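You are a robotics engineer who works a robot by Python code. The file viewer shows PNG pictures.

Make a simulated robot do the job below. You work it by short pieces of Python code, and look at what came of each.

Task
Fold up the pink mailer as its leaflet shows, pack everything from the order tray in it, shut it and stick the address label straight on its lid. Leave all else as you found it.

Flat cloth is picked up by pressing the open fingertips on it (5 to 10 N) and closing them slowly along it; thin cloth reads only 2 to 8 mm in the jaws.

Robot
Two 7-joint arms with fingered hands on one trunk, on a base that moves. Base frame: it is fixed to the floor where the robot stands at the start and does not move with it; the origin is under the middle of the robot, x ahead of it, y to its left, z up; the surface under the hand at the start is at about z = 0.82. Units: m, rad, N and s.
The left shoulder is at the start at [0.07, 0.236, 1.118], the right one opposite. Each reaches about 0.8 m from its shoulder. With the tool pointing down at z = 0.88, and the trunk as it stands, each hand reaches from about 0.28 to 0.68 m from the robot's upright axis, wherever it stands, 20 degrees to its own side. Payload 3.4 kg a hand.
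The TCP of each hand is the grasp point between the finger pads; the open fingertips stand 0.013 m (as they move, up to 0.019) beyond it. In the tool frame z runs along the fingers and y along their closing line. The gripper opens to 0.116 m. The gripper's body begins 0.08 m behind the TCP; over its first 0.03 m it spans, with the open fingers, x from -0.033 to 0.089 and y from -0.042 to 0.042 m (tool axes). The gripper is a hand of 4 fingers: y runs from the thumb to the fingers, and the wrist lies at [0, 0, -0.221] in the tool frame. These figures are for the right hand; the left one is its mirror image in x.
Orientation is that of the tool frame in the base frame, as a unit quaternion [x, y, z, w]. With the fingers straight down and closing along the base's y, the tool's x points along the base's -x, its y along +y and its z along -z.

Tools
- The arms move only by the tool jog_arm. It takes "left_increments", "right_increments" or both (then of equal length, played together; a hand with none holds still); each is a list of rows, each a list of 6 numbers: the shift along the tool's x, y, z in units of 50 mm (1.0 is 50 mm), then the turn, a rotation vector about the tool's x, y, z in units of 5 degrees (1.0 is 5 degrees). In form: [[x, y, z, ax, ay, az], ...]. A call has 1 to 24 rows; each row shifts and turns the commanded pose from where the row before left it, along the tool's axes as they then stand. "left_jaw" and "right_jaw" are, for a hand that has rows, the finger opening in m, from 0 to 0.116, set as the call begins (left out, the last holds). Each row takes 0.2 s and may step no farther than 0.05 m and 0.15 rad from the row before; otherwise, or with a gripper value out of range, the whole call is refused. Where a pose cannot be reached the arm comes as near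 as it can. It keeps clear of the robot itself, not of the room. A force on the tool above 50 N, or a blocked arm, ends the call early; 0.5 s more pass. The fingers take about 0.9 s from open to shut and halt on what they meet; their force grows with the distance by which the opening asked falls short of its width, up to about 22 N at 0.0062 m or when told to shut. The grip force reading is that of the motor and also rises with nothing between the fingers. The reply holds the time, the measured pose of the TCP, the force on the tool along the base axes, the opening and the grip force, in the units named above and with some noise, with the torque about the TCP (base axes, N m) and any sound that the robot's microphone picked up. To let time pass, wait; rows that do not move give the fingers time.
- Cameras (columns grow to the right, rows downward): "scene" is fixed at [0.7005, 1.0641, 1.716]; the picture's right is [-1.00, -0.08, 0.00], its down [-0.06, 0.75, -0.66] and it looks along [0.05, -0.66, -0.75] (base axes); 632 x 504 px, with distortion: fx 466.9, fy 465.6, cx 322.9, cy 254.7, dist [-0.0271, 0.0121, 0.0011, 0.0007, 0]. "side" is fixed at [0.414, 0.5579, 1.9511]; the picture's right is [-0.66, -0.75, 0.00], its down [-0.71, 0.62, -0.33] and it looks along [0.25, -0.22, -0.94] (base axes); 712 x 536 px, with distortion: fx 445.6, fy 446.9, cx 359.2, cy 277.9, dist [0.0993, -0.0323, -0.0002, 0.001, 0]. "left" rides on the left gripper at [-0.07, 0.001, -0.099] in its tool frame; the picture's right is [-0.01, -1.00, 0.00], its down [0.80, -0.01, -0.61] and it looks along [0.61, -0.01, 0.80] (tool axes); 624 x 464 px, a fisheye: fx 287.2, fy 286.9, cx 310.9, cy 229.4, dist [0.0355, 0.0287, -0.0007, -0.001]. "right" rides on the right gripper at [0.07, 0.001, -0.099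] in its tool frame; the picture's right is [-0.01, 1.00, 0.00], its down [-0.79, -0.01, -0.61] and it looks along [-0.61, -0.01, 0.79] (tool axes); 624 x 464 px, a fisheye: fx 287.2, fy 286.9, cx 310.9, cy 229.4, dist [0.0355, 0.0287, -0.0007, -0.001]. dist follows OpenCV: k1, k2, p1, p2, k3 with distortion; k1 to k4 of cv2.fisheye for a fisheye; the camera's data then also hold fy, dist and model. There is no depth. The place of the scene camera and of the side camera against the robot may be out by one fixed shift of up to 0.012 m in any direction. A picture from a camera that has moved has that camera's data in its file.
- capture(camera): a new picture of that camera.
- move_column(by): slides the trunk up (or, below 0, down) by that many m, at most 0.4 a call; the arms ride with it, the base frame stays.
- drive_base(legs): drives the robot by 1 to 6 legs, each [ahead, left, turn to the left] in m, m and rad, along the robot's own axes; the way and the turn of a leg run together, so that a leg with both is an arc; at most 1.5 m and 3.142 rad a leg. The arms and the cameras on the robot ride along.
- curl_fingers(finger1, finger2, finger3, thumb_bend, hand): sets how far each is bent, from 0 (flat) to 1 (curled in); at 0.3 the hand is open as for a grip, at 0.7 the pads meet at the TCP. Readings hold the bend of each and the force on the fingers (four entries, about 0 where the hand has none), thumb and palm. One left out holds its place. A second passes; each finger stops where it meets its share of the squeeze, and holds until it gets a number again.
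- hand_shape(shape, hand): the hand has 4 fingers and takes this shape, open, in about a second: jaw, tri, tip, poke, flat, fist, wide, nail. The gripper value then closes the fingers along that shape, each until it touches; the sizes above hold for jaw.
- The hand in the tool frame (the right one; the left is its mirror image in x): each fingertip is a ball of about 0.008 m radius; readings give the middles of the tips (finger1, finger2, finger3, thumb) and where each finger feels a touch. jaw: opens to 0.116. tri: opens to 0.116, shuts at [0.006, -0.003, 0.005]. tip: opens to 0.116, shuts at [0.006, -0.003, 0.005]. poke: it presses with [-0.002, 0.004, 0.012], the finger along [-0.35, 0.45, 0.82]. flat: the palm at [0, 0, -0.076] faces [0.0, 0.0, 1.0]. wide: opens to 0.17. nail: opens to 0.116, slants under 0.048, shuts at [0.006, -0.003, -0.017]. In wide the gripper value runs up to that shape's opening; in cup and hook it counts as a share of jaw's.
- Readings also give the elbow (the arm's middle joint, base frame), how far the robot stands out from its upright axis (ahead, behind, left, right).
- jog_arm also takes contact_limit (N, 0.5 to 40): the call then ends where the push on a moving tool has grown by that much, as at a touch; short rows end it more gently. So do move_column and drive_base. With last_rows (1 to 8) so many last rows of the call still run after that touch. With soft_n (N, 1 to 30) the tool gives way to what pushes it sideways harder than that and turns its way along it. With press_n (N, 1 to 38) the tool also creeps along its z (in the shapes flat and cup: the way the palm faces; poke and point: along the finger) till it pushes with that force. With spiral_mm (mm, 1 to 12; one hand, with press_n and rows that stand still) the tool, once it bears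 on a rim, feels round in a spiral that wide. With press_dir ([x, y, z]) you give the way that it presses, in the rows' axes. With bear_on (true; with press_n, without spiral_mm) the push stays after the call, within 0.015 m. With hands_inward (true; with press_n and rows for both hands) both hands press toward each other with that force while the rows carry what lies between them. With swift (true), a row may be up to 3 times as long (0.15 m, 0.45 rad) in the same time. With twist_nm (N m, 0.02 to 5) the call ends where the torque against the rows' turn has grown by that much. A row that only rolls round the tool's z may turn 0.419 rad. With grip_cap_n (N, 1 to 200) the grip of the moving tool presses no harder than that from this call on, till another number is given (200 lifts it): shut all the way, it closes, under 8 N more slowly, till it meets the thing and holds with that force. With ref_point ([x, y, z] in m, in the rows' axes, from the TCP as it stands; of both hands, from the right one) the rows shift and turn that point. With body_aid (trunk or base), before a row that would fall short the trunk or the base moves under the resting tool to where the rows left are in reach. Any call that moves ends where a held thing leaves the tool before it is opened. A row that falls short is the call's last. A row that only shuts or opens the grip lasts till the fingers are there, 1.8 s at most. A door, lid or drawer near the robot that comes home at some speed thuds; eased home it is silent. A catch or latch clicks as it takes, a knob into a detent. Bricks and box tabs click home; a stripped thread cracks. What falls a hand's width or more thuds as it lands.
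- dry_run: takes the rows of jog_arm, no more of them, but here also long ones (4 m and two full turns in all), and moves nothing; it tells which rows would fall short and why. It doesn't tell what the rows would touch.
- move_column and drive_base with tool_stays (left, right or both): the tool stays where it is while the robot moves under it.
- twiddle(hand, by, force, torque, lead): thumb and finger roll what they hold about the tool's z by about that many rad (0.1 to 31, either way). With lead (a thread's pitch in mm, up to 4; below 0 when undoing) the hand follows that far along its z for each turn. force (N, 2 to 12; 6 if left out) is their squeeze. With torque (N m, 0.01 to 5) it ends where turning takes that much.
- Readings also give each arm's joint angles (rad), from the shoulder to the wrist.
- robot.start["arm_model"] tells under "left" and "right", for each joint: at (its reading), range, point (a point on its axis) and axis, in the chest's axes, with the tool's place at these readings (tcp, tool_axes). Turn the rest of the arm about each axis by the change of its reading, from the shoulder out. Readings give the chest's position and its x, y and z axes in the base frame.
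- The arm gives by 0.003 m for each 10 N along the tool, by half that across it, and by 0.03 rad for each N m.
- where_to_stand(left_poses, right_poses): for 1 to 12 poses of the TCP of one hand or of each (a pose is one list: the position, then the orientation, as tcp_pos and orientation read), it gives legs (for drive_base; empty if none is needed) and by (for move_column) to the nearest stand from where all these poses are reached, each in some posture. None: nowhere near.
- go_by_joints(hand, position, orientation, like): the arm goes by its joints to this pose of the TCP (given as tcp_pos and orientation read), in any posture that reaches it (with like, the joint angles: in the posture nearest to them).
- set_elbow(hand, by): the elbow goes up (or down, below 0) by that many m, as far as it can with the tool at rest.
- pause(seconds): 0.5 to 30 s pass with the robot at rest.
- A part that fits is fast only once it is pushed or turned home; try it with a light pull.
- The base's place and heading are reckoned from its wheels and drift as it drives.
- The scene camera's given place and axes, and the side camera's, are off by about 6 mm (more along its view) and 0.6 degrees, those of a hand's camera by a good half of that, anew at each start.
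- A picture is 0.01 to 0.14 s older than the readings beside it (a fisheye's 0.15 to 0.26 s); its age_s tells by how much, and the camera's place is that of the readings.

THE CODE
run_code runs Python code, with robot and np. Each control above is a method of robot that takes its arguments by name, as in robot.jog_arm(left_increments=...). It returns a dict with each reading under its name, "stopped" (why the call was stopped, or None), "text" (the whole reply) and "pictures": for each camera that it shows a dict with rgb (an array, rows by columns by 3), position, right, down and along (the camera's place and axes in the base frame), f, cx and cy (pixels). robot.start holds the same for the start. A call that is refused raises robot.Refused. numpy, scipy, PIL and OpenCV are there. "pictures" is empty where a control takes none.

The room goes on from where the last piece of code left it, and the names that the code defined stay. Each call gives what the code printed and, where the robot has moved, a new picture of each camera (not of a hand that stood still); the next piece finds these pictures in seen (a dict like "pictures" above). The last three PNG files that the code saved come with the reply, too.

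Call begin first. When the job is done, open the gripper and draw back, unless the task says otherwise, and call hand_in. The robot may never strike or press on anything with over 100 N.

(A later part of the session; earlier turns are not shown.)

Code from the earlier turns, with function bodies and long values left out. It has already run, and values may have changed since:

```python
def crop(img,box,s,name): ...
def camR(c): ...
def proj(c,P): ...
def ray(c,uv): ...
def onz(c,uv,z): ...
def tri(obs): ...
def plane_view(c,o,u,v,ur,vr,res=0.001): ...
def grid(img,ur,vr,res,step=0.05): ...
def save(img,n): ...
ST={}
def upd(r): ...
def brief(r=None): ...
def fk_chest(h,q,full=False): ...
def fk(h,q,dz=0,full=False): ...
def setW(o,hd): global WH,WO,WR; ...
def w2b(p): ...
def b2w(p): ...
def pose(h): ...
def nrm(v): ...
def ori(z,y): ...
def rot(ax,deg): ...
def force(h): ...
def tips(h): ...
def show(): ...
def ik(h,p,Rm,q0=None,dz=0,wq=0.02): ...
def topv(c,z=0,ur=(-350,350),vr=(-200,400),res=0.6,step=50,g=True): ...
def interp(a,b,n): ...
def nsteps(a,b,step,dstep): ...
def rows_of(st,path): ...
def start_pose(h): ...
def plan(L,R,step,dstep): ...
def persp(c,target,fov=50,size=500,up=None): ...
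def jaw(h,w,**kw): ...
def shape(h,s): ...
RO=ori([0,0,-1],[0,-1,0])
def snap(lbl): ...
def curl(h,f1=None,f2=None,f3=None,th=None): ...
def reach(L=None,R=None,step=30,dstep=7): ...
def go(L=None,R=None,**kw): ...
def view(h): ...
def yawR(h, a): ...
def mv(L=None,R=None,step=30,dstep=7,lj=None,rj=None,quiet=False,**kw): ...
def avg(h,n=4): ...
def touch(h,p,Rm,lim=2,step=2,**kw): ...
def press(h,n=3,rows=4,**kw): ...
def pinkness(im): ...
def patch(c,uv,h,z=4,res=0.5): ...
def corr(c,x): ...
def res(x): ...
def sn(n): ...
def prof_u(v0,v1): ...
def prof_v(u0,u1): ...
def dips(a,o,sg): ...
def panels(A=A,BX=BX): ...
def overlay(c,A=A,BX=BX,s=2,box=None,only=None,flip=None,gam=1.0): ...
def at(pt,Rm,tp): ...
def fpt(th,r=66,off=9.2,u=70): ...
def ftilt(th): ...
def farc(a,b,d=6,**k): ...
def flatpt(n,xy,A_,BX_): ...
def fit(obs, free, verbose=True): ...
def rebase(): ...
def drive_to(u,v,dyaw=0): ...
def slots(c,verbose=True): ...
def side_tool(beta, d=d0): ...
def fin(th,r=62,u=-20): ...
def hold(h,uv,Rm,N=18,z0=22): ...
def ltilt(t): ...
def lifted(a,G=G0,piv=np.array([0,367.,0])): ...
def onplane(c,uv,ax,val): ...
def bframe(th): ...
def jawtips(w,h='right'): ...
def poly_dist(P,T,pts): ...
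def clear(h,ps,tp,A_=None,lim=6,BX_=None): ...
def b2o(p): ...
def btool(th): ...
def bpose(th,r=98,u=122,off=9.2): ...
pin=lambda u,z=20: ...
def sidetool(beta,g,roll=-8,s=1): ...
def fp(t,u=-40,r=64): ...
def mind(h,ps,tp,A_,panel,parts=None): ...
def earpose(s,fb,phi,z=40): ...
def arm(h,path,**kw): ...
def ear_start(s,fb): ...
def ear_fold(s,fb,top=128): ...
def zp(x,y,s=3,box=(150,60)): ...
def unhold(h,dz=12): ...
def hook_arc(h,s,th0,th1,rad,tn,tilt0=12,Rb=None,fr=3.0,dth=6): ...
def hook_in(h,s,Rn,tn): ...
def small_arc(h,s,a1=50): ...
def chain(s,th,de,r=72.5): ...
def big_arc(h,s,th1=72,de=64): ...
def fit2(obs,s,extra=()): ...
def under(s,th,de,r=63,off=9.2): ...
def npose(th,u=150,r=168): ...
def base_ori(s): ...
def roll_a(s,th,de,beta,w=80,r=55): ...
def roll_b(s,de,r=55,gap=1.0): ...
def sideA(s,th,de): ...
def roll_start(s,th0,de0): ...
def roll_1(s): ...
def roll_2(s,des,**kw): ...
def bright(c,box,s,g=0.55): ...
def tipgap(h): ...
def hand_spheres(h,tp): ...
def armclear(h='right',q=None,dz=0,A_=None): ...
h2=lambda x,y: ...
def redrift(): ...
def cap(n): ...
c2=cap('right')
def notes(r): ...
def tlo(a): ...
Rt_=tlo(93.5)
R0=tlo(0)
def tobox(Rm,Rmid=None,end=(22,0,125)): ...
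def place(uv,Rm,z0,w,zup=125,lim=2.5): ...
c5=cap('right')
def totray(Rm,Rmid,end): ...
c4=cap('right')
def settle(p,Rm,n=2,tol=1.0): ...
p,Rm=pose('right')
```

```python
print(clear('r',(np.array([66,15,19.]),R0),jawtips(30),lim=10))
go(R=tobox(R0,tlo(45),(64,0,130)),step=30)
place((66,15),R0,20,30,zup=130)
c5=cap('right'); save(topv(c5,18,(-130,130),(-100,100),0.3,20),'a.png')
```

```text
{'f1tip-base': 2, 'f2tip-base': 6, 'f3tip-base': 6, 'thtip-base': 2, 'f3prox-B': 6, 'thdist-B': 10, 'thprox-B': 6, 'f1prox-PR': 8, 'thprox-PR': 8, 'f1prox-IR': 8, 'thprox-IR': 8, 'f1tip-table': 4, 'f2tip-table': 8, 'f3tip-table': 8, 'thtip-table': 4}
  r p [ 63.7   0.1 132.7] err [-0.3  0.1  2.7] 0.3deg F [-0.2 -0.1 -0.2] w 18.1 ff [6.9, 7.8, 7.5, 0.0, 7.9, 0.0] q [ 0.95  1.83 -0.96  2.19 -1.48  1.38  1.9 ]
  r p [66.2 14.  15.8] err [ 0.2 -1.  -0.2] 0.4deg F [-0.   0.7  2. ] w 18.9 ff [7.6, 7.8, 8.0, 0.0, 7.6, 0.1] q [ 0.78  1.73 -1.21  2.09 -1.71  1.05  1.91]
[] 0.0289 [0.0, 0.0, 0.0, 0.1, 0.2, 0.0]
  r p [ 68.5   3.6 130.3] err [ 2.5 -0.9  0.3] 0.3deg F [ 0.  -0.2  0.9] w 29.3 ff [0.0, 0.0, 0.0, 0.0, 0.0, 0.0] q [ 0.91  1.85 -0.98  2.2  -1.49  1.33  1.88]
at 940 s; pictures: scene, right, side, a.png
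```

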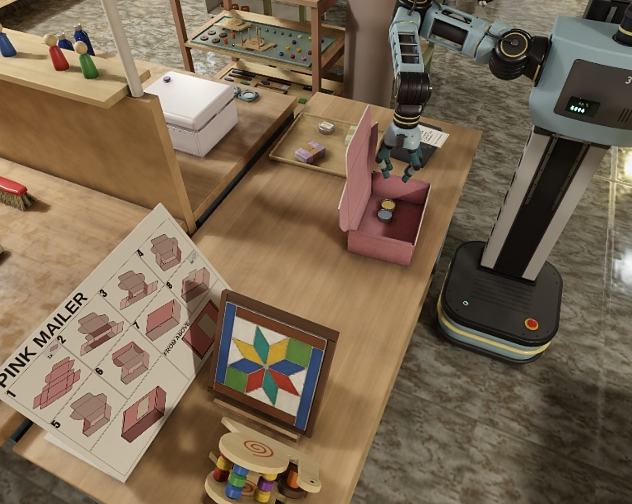

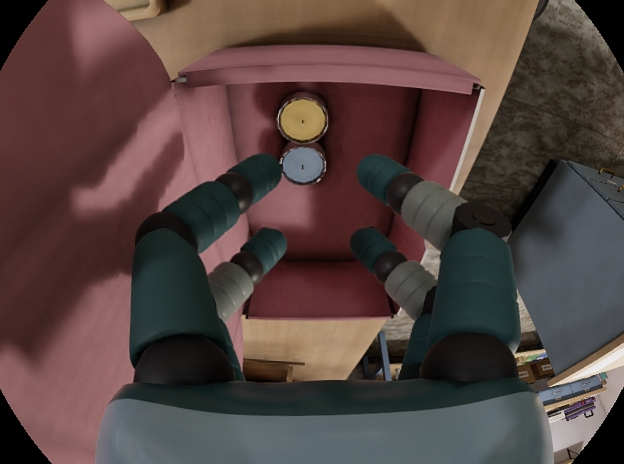

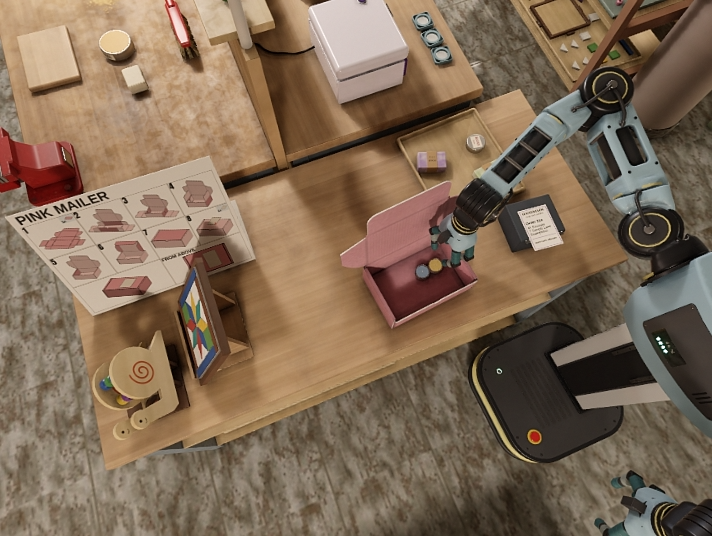

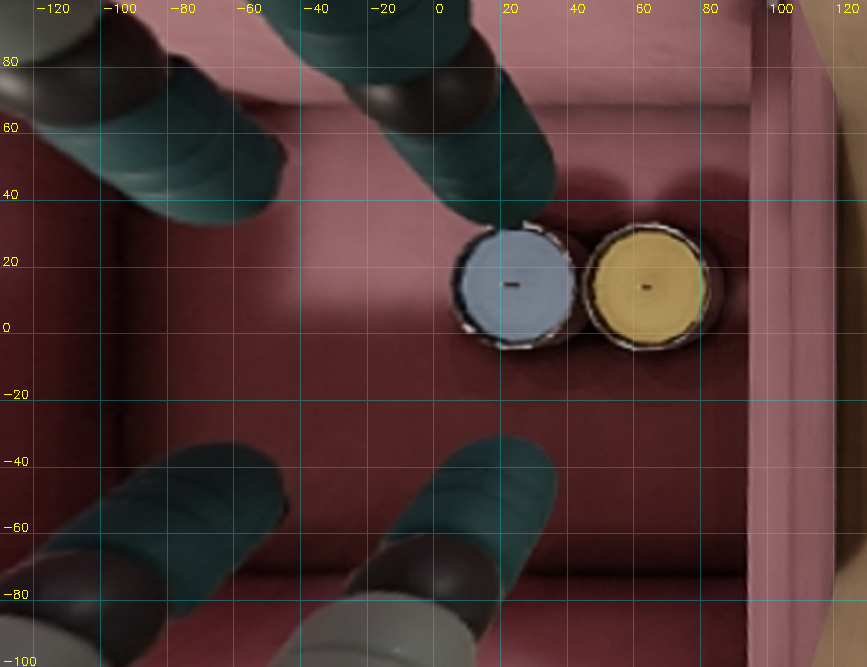

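```python
Rn=yawR('right',-90)
go(R=totray(Rn,yawR('right',-45),(358,284,110))+[([358,284,65],Rn)],step=30,rj=60)
c4=cap('right'); print(armclear())
save(np.hstack([topv(c4,25,(310,410),(235,335),0.17,10),topv(c2,25,(310,410),(235,335),0.17,10)]),'c.png')
```

```text
r p [358.  286.4  65.7] err [-0.   2.4  0.7] 0.1deg F [1.3 0.1 0.5] w 59.3 ff [0.0, 0.2, 0.1, 0.0, 0.0, 0.0] q [ 1.42  2.22 -1.74  1.35 -1.42  1.31 -0.99]
{'LID': 273, 'T': 267, 'DR': 237, 'DL': 456, 'low': 234, 'elbow': array([498.,  25., 362.])}
at 947 s; pictures: scene, right, side, c.png
```

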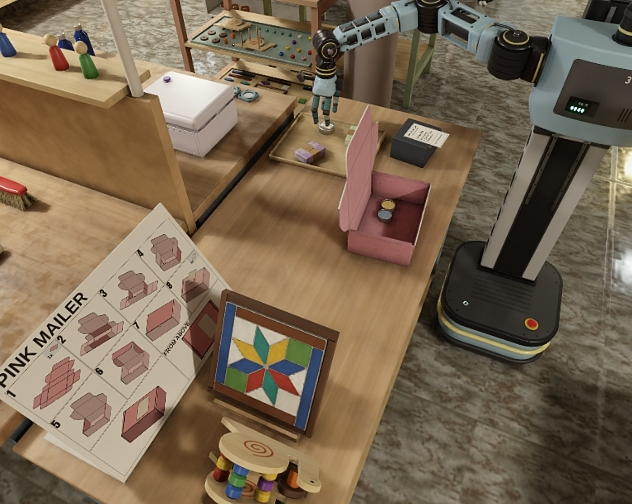

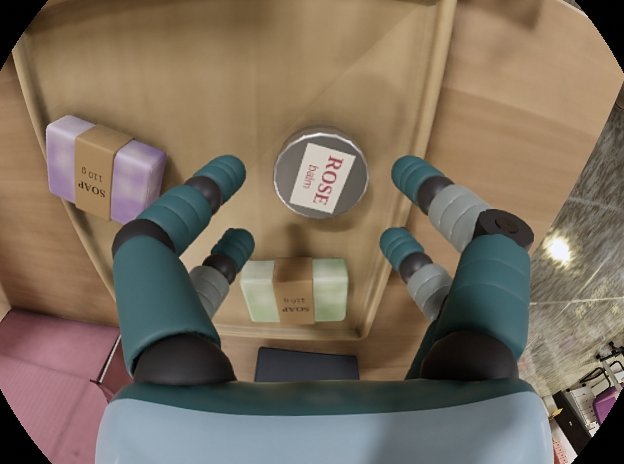

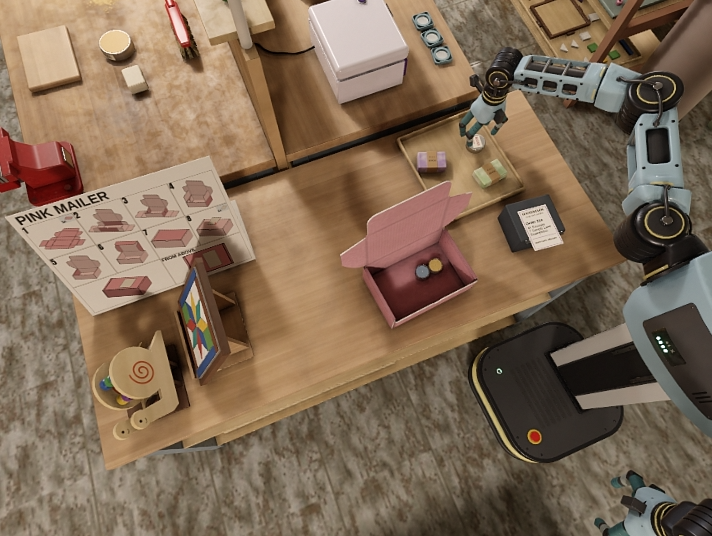

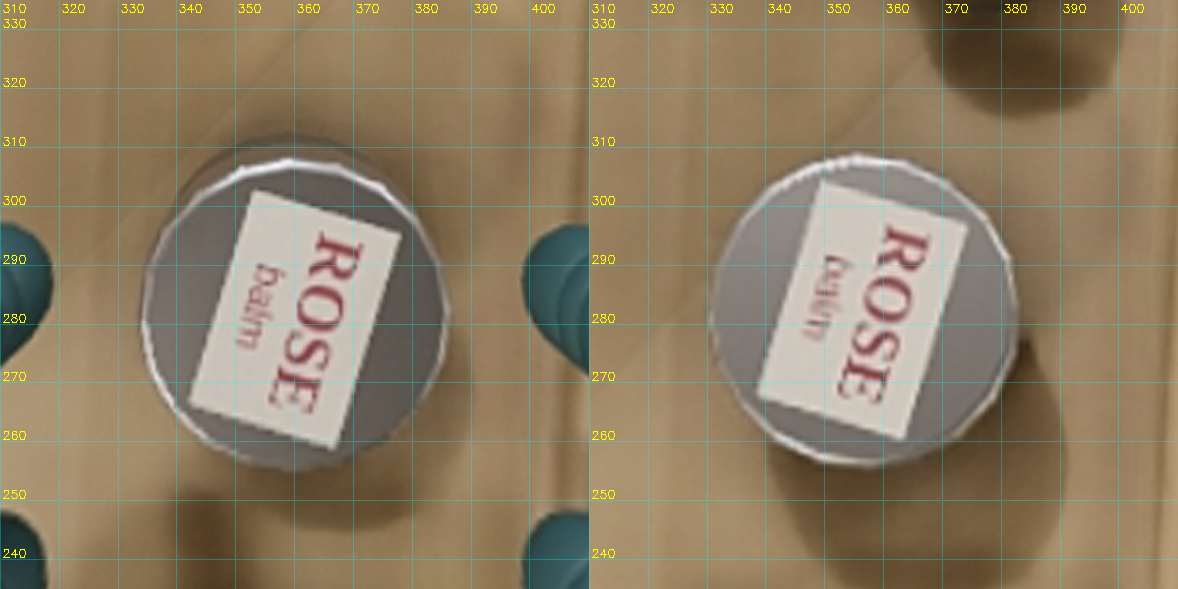

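```python
go(R=[([359.5,282.5,38],Rn)],rj=54,step=8)
r=mv(R=[([359.5,282.5,19.5],Rn)],step=2,contact_limit=2.5)
print(tips('right').round(1))
p,Rm=pose('right')
if p[2]<23:
    r=jaw('r',0,grip_cap_n=10); r=upd(robot.pause(seconds=0.7)); print(notes(r),ST['right_grip_width'],ST['right_finger forces'],tips('right').round(1))
    go(R=[(p+[0,0,25],Rn),(p+[0,0,80],Rn)],step=8)
q,e1,e2=ik('right',[44,-31,18],Rn,np.array([0.8,1.6,-1.13,2.0,-1.7,1.15,0.4])); print(q.round(2),e1,armclear(q=q),clear('r',(np.array([44,-31,18.]),Rn),jawtips(50),lim=12))
```

```text
r p [358.3 280.7  39.6] err [-1.2 -1.8  1.6] 0.2deg F [ 0.3 -1.1 -0.4] w 53.9 ff [0.1, 0.0, 0.0, 0.0, 0.0, 0.0] q [ 1.44  2.22 -1.82  1.35 -1.41  1.24 -0.98]
  r p [358.9 284.9  18.4] err [-0.6  2.4 -1.1] 0.2deg F [0.4 0.4 0.5] w 53.9 ff [0.0, 0.0, 0.0, 0.1, 0.0, 0.1] q [ 1.46  2.18 -1.9   1.3  -1.39  1.19 -1.  ]
[[394.2 304.1  13.3]
 [393.9 265.5  12.9]
 [323.4 266.7  12.3]
 [324.  304.4  12.8]]
[] 0.0366 [4.9, 7.6, 7.9, 0.0, 5.8, 0.0] [[382.6 303.7  13.7]
 [387.2 264.9  13.9]
 [330.1 265.6  14.4]
 [334.2 303.5  14.7]]
  r p [361.9 285.1  98.8] err [3.  0.2 0.4] 0.5deg F [-0.7  0.4 -0.8] w 36.6 ff [5.0, 7.5, 8.1, 0.0, 5.8, 0.0] q [ 1.36  2.26 -1.63  1.36 -1.39  1.38 -1.  ]
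[ 0.81  1.5  -1.13  2.04 -1.77  1.31  0.47] 0.003779244169288164 {'LID': 53, 'T': 47, 'DR': 54, 'DL': 139, 'low': 185, 'elbow': array([317.,  77., 322.])} {'f1tip-base': 3, 'f2tip-base': 3, 'f3tip-base': 3, 'thtip-base': 3, 'f1dist-FR': 11, 'f1prox-FR': 7, 'f2dist-FR': 11, 'f2prox-FR': 7, 'f1prox-SR': 10, 'f2prox-SR': 10, 'f1prox-PR': 10, 'f2prox-PR': 10, 'f1dist-IR': 7, 'f1prox-IR': 3, 'f2dist-IR': 7, 'f2prox-IR': 3, 'f1tip-table': 5, 'f2tip-table': 5, 'f3tip-table': 5, 'thtip-table': 5}
at 956 s; pictures: scene, right, side
```

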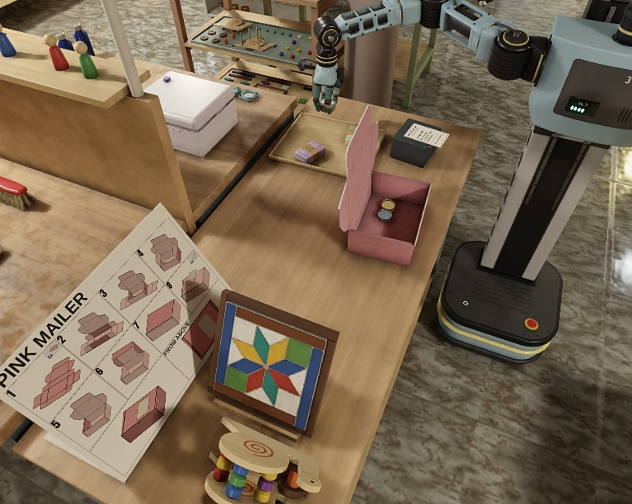

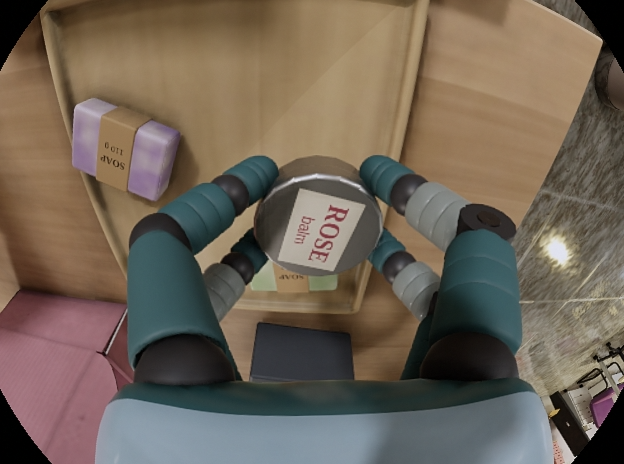

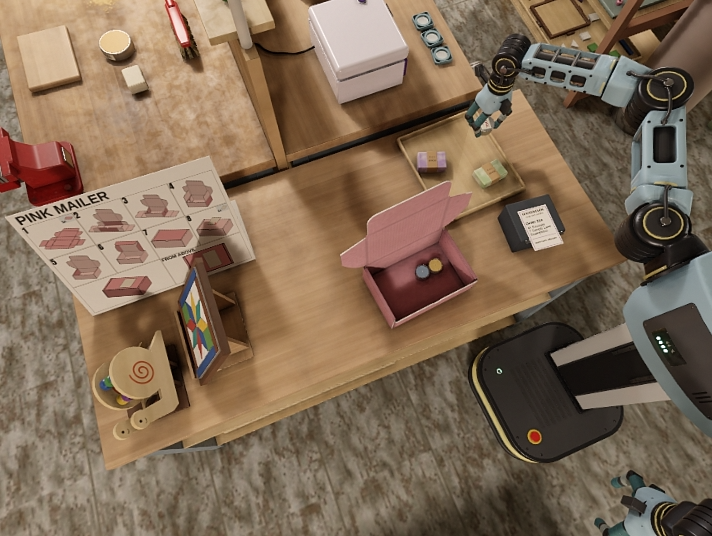

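```python
go(R=[([260,240,200],Rn),([195,170,265],Rn),([185,0,265],Rn),([110,-40,215],Rn),([42,-34,135],Rn)],step=30)
print(clear('r',pose('right'),jawtips(37),lim=20))
def place(uv,Rm,z0,w,zup=125,lim=2.5,vup=None):
    go(R=[([*uv,max(90,z0+30)],Rm),([*uv,z0+9],Rm)],step=14,quiet=True)
    mv(R=[([*uv,z0+7],Rm)],step=3,quiet=True)
    r=mv(R=[([*uv,z0-4],Rm)],step=1.2,contact_limit=lim)
    r=jaw('r',w); r=upd(robot.pause(seconds=0.5)); print(notes(r),ST['right_grip_width'],ST['right_finger forces'])
    go(R=[([*uv,z0+25],Rm)],step=6,quiet=True); go(R=[([uv[0],uv[1] if vup is None else vup,zup],Rm)],step=20)
place((42,-31),Rn,17,47,zup=130,vup=-34)
c5=cap('right'); save(topv(c5,20,(-130,130),(-100,100),0.3,20),'a.png')
```

```text
r p [ 39.9 -33.6 135.8] err [-2.1  0.4  0.8] 0.1deg F [ 0.6 -0.8 -0.7] w 35.3 ff [6.4, 9.1, 9.9, 0.1, 5.8, 0.1] q [ 0.71  1.56 -0.66  2.11 -1.56  1.61  0.47]
{}
  r p [ 41.9 -31.5  14.4] err [-0.1 -0.5  1.4] 0.5deg F [-0.2 -0.6  0.9] w 35.2 ff [4.9, 8.4, 9.0, 0.0, 7.2, 0.0] q [ 0.52  1.49 -0.83  2.04 -1.77  1.33  0.46]
[] 0.0505 [0.0, 0.0, 2.8, 0.0, 0.1, 0.0]
  r p [ 42.  -34.5 129.3] err [-0.  -0.5 -0.7] 0.3deg F [ 1.3 -0.6  0.2] w 46.9 ff [0.0, 0.0, 0.0, 0.0, 0.1, 0.0] q [ 0.68  1.57 -0.65  2.12 -1.56  1.59  0.47]
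at 972 s; pictures: scene, right, side, a.png
```

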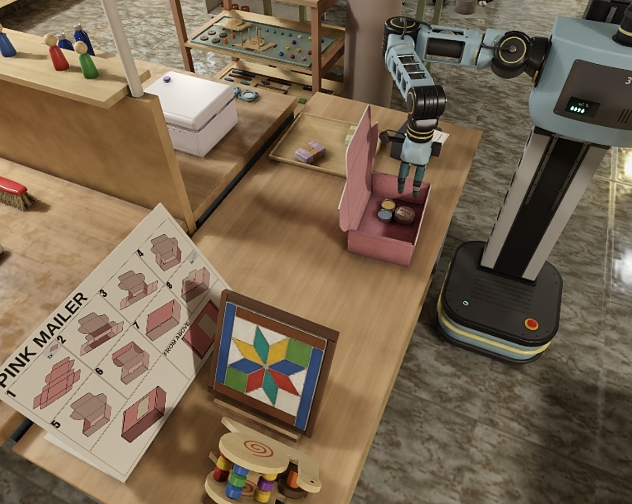

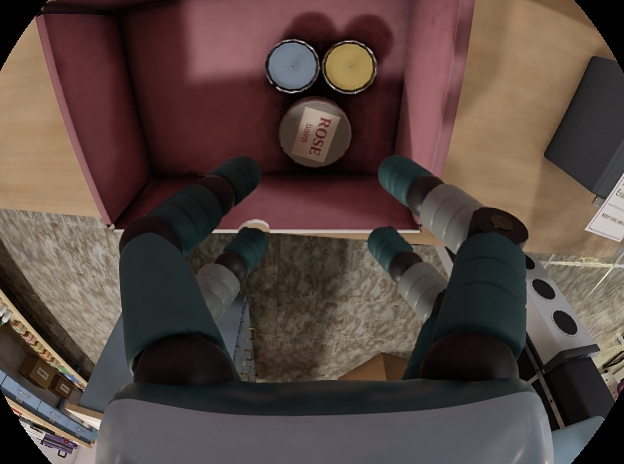

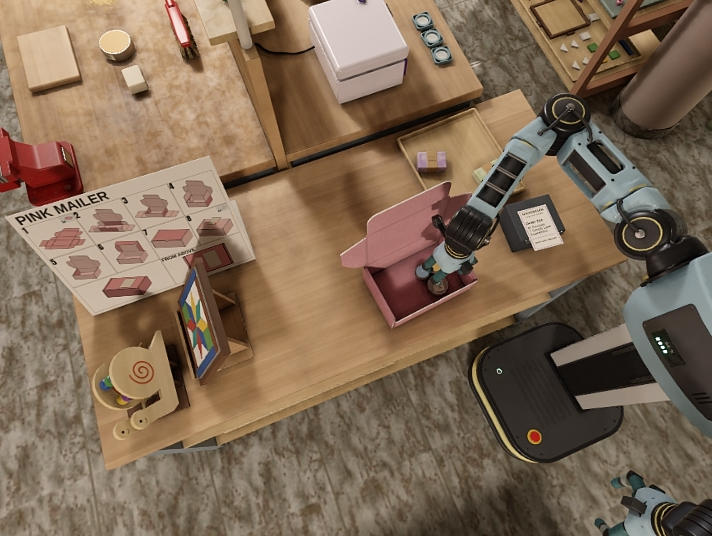

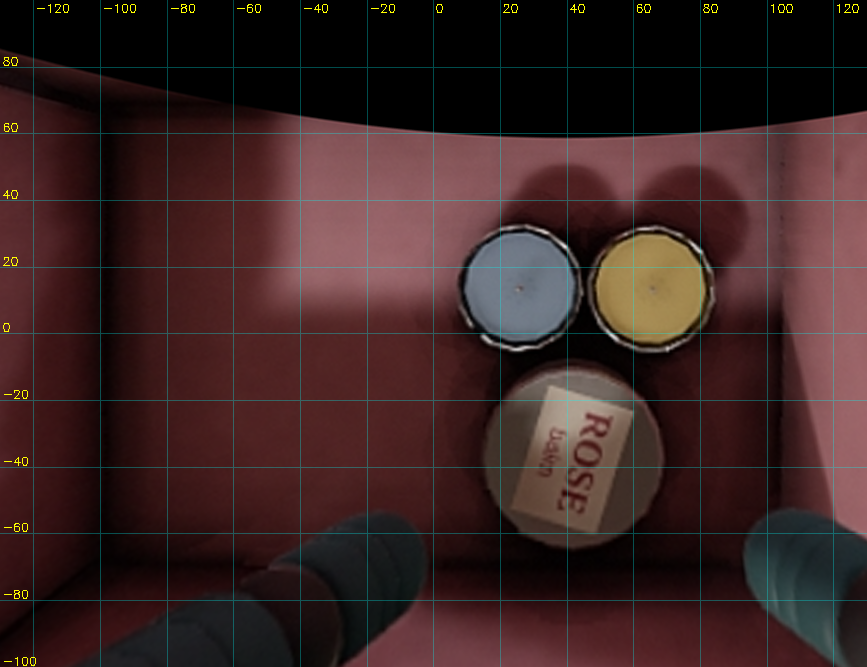

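```python
Rp=yawR('right',26.4)
go(R=[([110,-40,215],Rn),([185,0,265],Rn),([195,170,265],yawR('right',-50)),([215,260,170],yawR('right',0)),([215.5,291,110],Rp),([215.5,291,70],Rp)],step=30,rj=76)
c4=cap('right'); print(armclear(),tips('right').round(1))
save(topv(c4,29,(150,280),(225,355),0.17,10),'c.png')
```

```text
r p [219.1 290.8  70.3] err [ 3.6 -0.2  0.3] 0.2deg F [-0.2  0.2 -0.7] w 75.3 ff [0.0, 0.0, 0.1, 0.0, 0.0, 0.0] q [ 0.74  1.91 -1.31  1.23 -1.12  1.18  1.21]
{'LID': 188, 'T': 175, 'DR': 169, 'DL': 338, 'low': 236, 'elbow': array([397.,  66., 395.])} [[216.1 240.7  64.7]
 [182.3 259.5  65.5]
 [222.  340.   65.8]
 [255.8 323.8  65.5]]
at 978 s; pictures: scene, right, side, c.png
```

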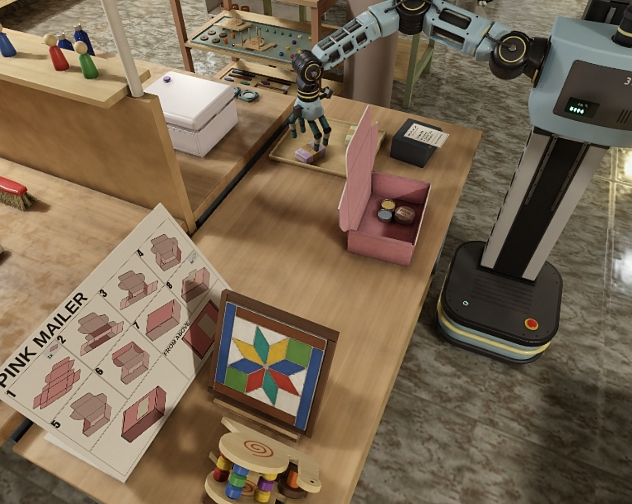

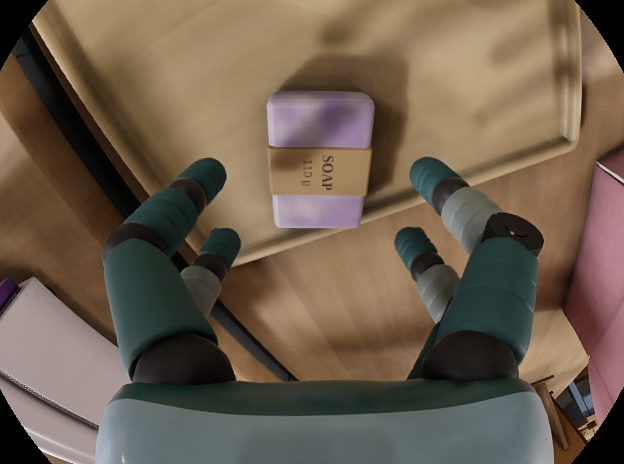

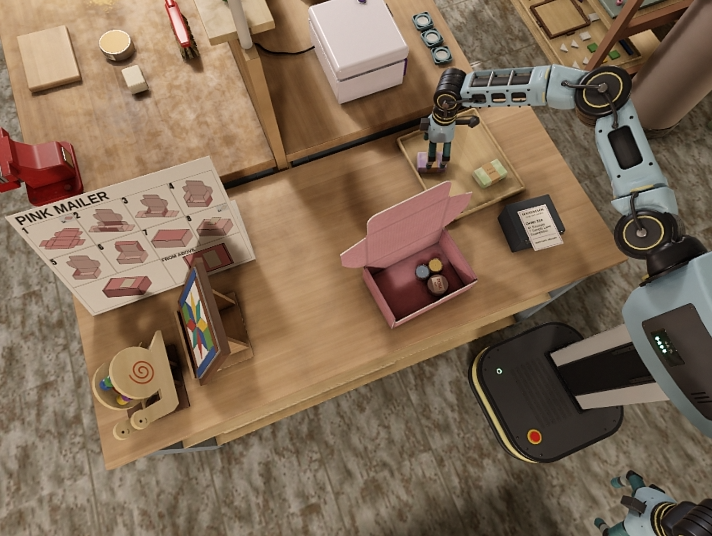

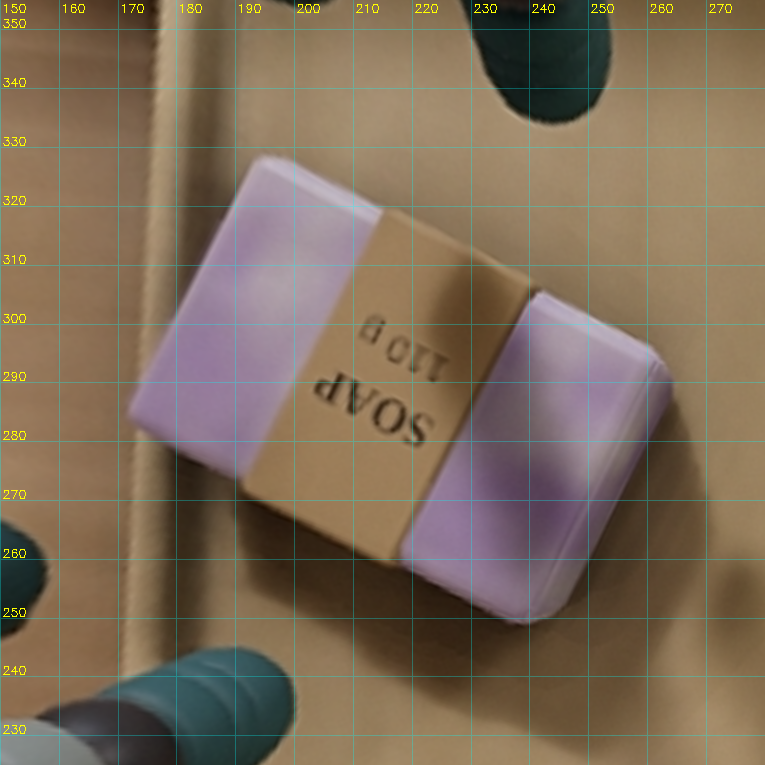

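```python
go(R=[([216.5,289,42],Rp)],rj=68,step=8)
r=mv(R=[([216.5,289,22],Rp)],step=2,contact_limit=2.5)
print(tips('right').round(1))
p,Rm=pose('right')
if p[2]<25:
    r=jaw('r',0,grip_cap_n=12); r=upd(robot.pause(seconds=0.7)); print(notes(r),ST['right_grip_width'],ST['right_finger forces'],tips('right').round(1))
    go(R=[(p+[0,0,25],Rp),(p+[0,0,80],Rp)],step=8)
q,e1,e2=ik('right',[-42,2,20],RO,np.array([0.8,1.5,-1.13,1.9,-1.7,1.15,1.9])); print(q.round(2),e1,armclear(q=q),clear('r',(np.array([-42,2,20.]),RO),jawtips(64),lim=12))
```

```text
r p [213.4 289.7  41.5] err [-3.1  0.7 -0.5] 0.4deg F [0.5 0.3 0.2] w 67.5 ff [0.1, 0.1, 0.1, 0.0, 0.1, 0.1] q [ 0.73  1.87 -1.35  1.22 -1.11  1.11  1.22]
  r p [217.  288.7  23.8] err [ 0.5 -0.3  1.8] 0.5deg F [-0.   0.6  0.2] w 67.5 ff [0.0, 0.0, 0.0, 0.1, 0.1, 0.1] q [ 0.72  1.84 -1.39  1.18 -1.08  1.08  1.19]
[[215.8 242.   19.4]
 [181.1 259.5  19.1]
 [219.1 334.4  18.1]
 [251.6 318.1  17.8]]
[] 0.0486 [10.6, 10.5, 10.2, 0.0, 11.4, 0.0] [[219.4 251.2  19.1]
 [185.9 268.5  16.6]
 [214.5 326.8  17.6]
 [248.3 309.2  18. ]]
  r p [217.6 288.7 104.3] err [0.6 0.  0.5] 0.1deg F [ 0.4  0.7 -0.7] w 48.6 ff [10.7, 10.9, 10.1, 0.0, 11.3, 0.1] q [ 0.79  1.96 -1.26  1.27 -1.17  1.26  1.24]
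[ 0.96  1.23 -1.14  1.62 -1.78  1.44  1.85] 0.01225426321619559 {'LID': 26, 'T': 15, 'DR': 30, 'DL': 56, 'low': 187, 'elbow': array([254.,  59., 288.])} {'f1tip-base': 5, 'f2tip-base': 5, 'f3tip-base': 5, 'thtip-base': 5, 'f3prox-B': 12, 'thprox-B': 12, 'f1tip-table': 7, 'f2tip-table': 7, 'f3tip-table': 7, 'thtip-table': 7}
at 987 s; pictures: scene, right, side
```

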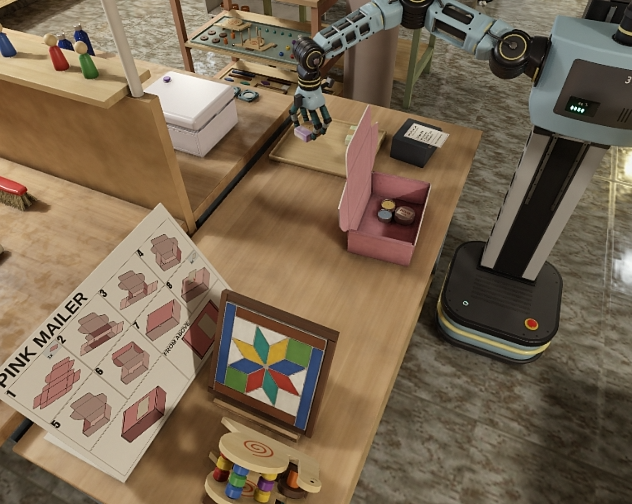

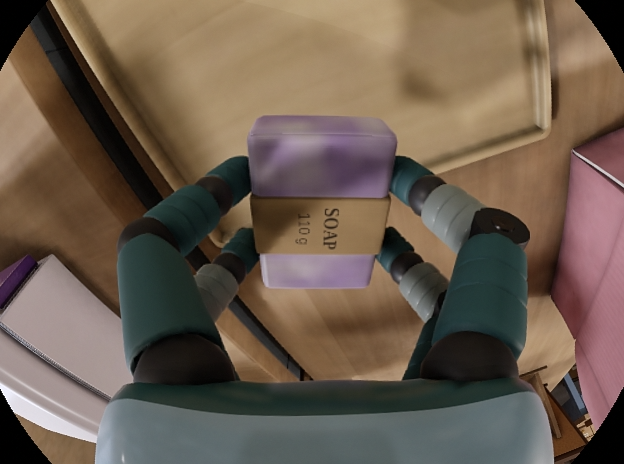

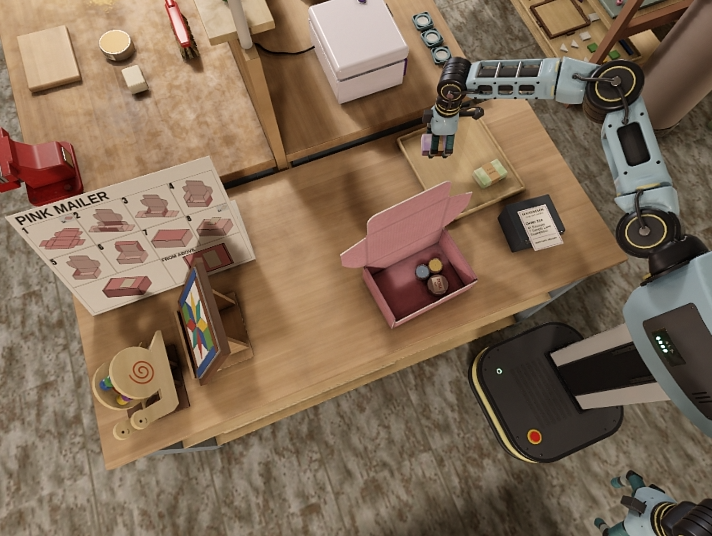

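```python
go(R=[([225,240,200],RO),([195,170,272],RO),([180,0,272],RO),([100,-8,195],RO),([-41,-3,135],RO)],step=30)
print(armclear())
place((-41,0),RO,21.5,64,zup=135,lim=3,vup=-3)
c5=cap('right'); save(topv(c5,26,(-130,130),(-100,100),0.3,20),'a.png')
```

```text
r p [-39.5  -3.2 135.1] err [ 1.5 -0.2  0.1] 0.4deg F [-0.5 -0.7 -2.4] w 48.3 ff [10.5, 10.7, 10.6, 0.0, 10.4, 0.0] q [ 0.77  1.14 -0.53  1.72 -1.84  1.89  1.86]
{'LID': 58, 'T': 27, 'DR': 48, 'DL': 125, 'low': 205, 'elbow': array([250.,  52., 270.])}
  >> stopped in row 9 (right hand): the force on the tool changed by as much as was asked; the commanded pose now lies on the row's line, as far along as the tool got
STOP stopped in row 9 (right hand): the force on the tool changed by as much as was asked; the commanded pose now lies on the row's line, as far along as the tool got
  r p [-39.4  -0.9  18.3] err [ 1.6 -0.9  0.8] 0.2deg F [-1.1 -0.1 -0.4] w 48.6 ff [11.3, 11.2, 11.2, 0.0, 11.3, 0.0] q [ 0.56  1.13 -0.61  1.66 -1.94  1.6   1.82]
[] 0.0635 [0.1, 0.0, 0.1, 0.0, 0.0, 0.0]
  r p [-42.5  -3.3 137.5] err [-1.5 -0.3  2.5] 0.3deg F [ 0.4 -0.   0.8] w 63.5 ff [0.0, 0.0, 0.0, 0.0, 0.0, 0.0] q [ 0.78  1.15 -0.54  1.72 -1.84  1.88  1.86]
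at 1003 s; pictures: scene, right, side, a.png
```

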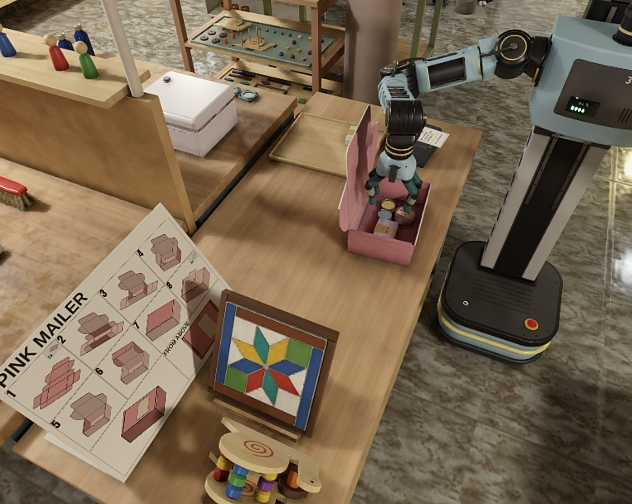

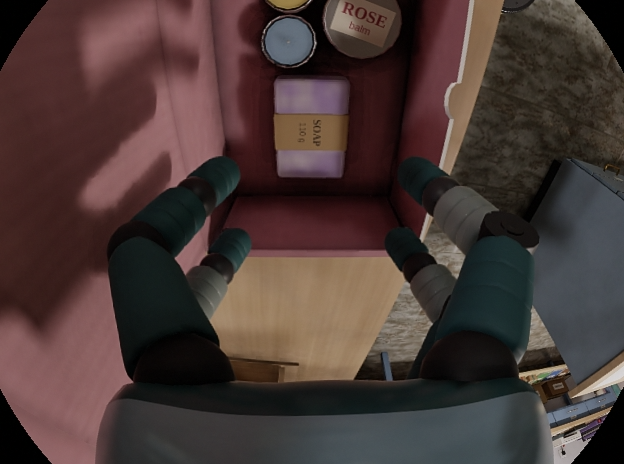

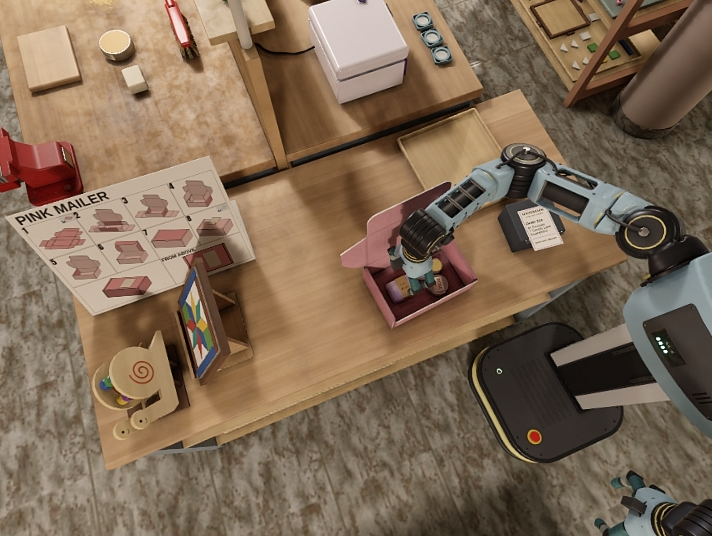

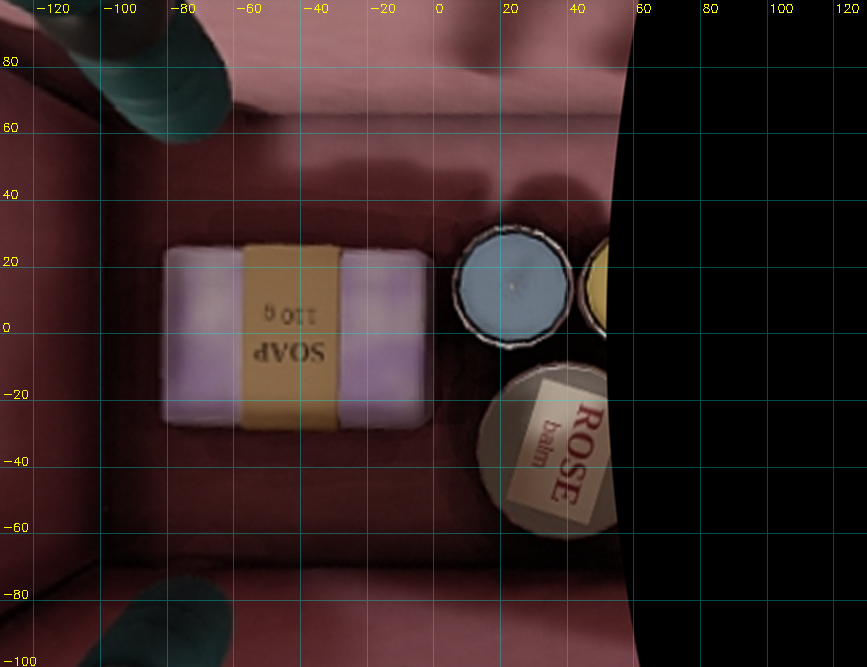

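```python
r=upd(robot.set_elbow(hand='right',by=0.07)); print(notes(r),armclear())
Rg=yawR('right',-1)
go(R=[([100,-8,195],RO),([180,0,265],RO),([200,150,265],RO),([300,200,160],Rg),([340,179,110],Rg),([340,179,70],Rg)],step=30,rj=76)
c4=cap('right'); print(armclear(),tips('right').round(1))
save(topv(c4,29,(275,405),(115,245),0.17,10),'c.png')
```

```text
[] {'LID': 91, 'T': 43, 'DR': 97, 'DL': 127, 'low': 275, 'elbow': array([258.,  65., 340.])}
  r p [342.4 178.6  70.3] err [ 2.4 -0.4  0.3] 0.2deg F [ 0.6 -0.5 -0.4] w 74.8 ff [0.0, 0.0, 0.1, 0.1, 0.1, 0.1] q [ 1.32  2.5  -1.71  1.92 -1.48  1.23  0.86]
{'LID': 208, 'T': 202, 'DR': 164, 'DL': 410, 'low': 237, 'elbow': array([547., -28., 390.])} [[361.7 132.3  66.5]
 [324.4 132.3  65.2]
 [322.6 224.1  65.2]
 [360.6 225.1  66.8]]
at 1011 s; pictures: scene, right, side, c.png
```

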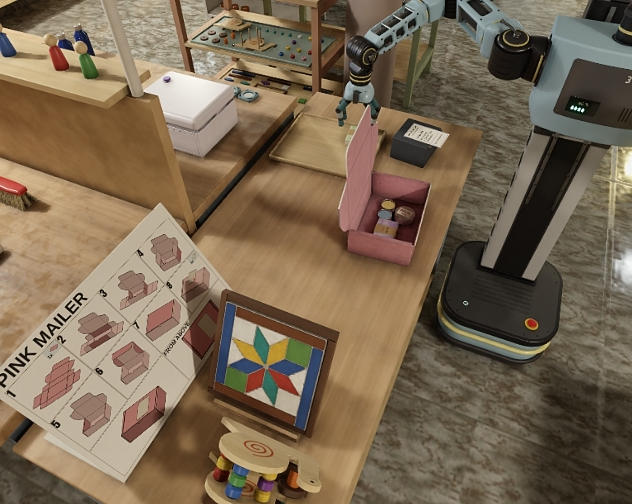

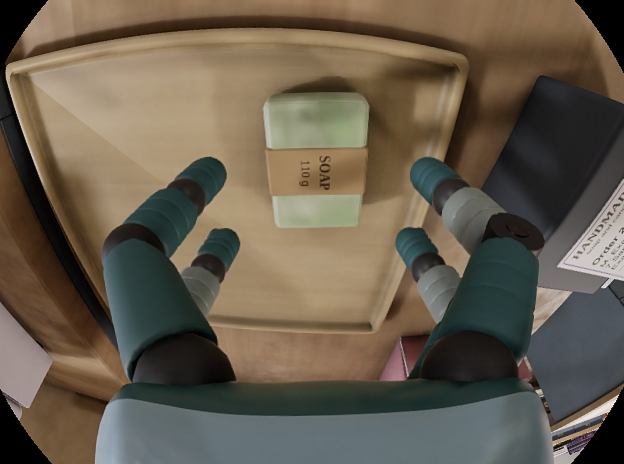

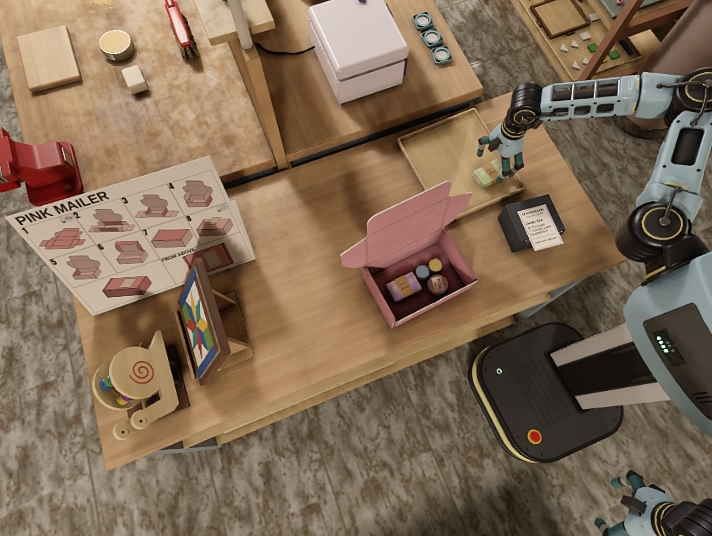

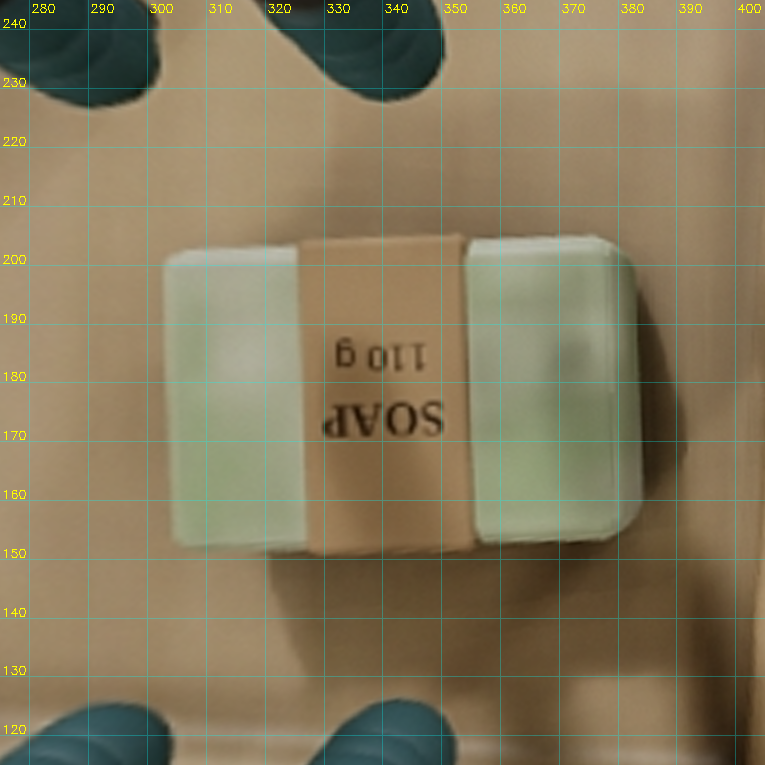

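```python
Rg=yawR('right',-1.5)
go(R=[([341,178,42],Rg)],rj=68,step=8)
r=mv(R=[([341,178,22],Rg)],step=2,contact_limit=2.5)
p,Rm=pose('right')
assert p[2]<25
r=jaw('r',0,grip_cap_n=12); r=upd(robot.pause(seconds=0.7)); print(notes(r),ST['right_grip_width'],ST['right_finger forces'],tips('right').round(1))
assert ST['right_grip_width']>0.044
go(R=[(p+[0,0,25],Rg),(p+[0,0,90],Rg)],step=8)
go(R=[([280,200,200],RO),([195,160,272],RO),([180,0,272],RO),([100,-8,195],RO),([-42,-3,135],RO)],step=30)
print(armclear())
c5=cap('right'); save(topv(c5,26,(-130,130),(-100,100),0.3,20),'a.png')
```

```text
r p [340.1 179.5  40.8] err [-0.9  1.5 -1.2] 0.2deg F [ 0.4  0.1 -0.3] w 67.4 ff [0.0, 0.0, 0.0, 0.0, 0.1, 0.0] q [ 1.35  2.46 -1.8   1.89 -1.52  1.17  0.87]
  r p [340.  177.3  22.3] err [-1.  -0.7  0.3] 0.2deg F [0.2 0.4 0.1] w 67.4 ff [0.0, 0.1, 0.0, 0.1, 0.0, 0.0] q [ 1.35  2.44 -1.86  1.88 -1.54  1.11  0.88]
[] 0.0486 [10.9, 10.6, 10.5, 0.0, 11.2, 0.1] [[359.4 145.7  16.8]
 [321.5 144.8  17. ]
 [320.3 208.7  16.9]
 [357.3 210.3  18.1]]
  r p [340.8 176.4 112.1] err [ 0.8 -1.  -0.2] 0.3deg F [ 0.2  0.1 -1.1] w 48.6 ff [11.0, 10.9, 10.5, 0.0, 11.3, 0.0] q [ 1.3   2.54 -1.58  1.93 -1.42  1.34  0.84]
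  r p [-42.   -4.1 133.1] err [-0.  -1.1 -1.9] 0.4deg F [ 0.   0.  -0.8] w 48.6 ff [10.6, 10.4, 10.4, 0.0, 10.7, 0.0] q [ 0.79  1.15 -0.57  1.72 -1.83  1.86  1.86]
{'LID': 59, 'T': 27, 'DR': 51, 'DL': 124, 'low': 211, 'elbow': array([248.,  54., 276.])}
at 1025 s; pictures: scene, right, side, a.png
```

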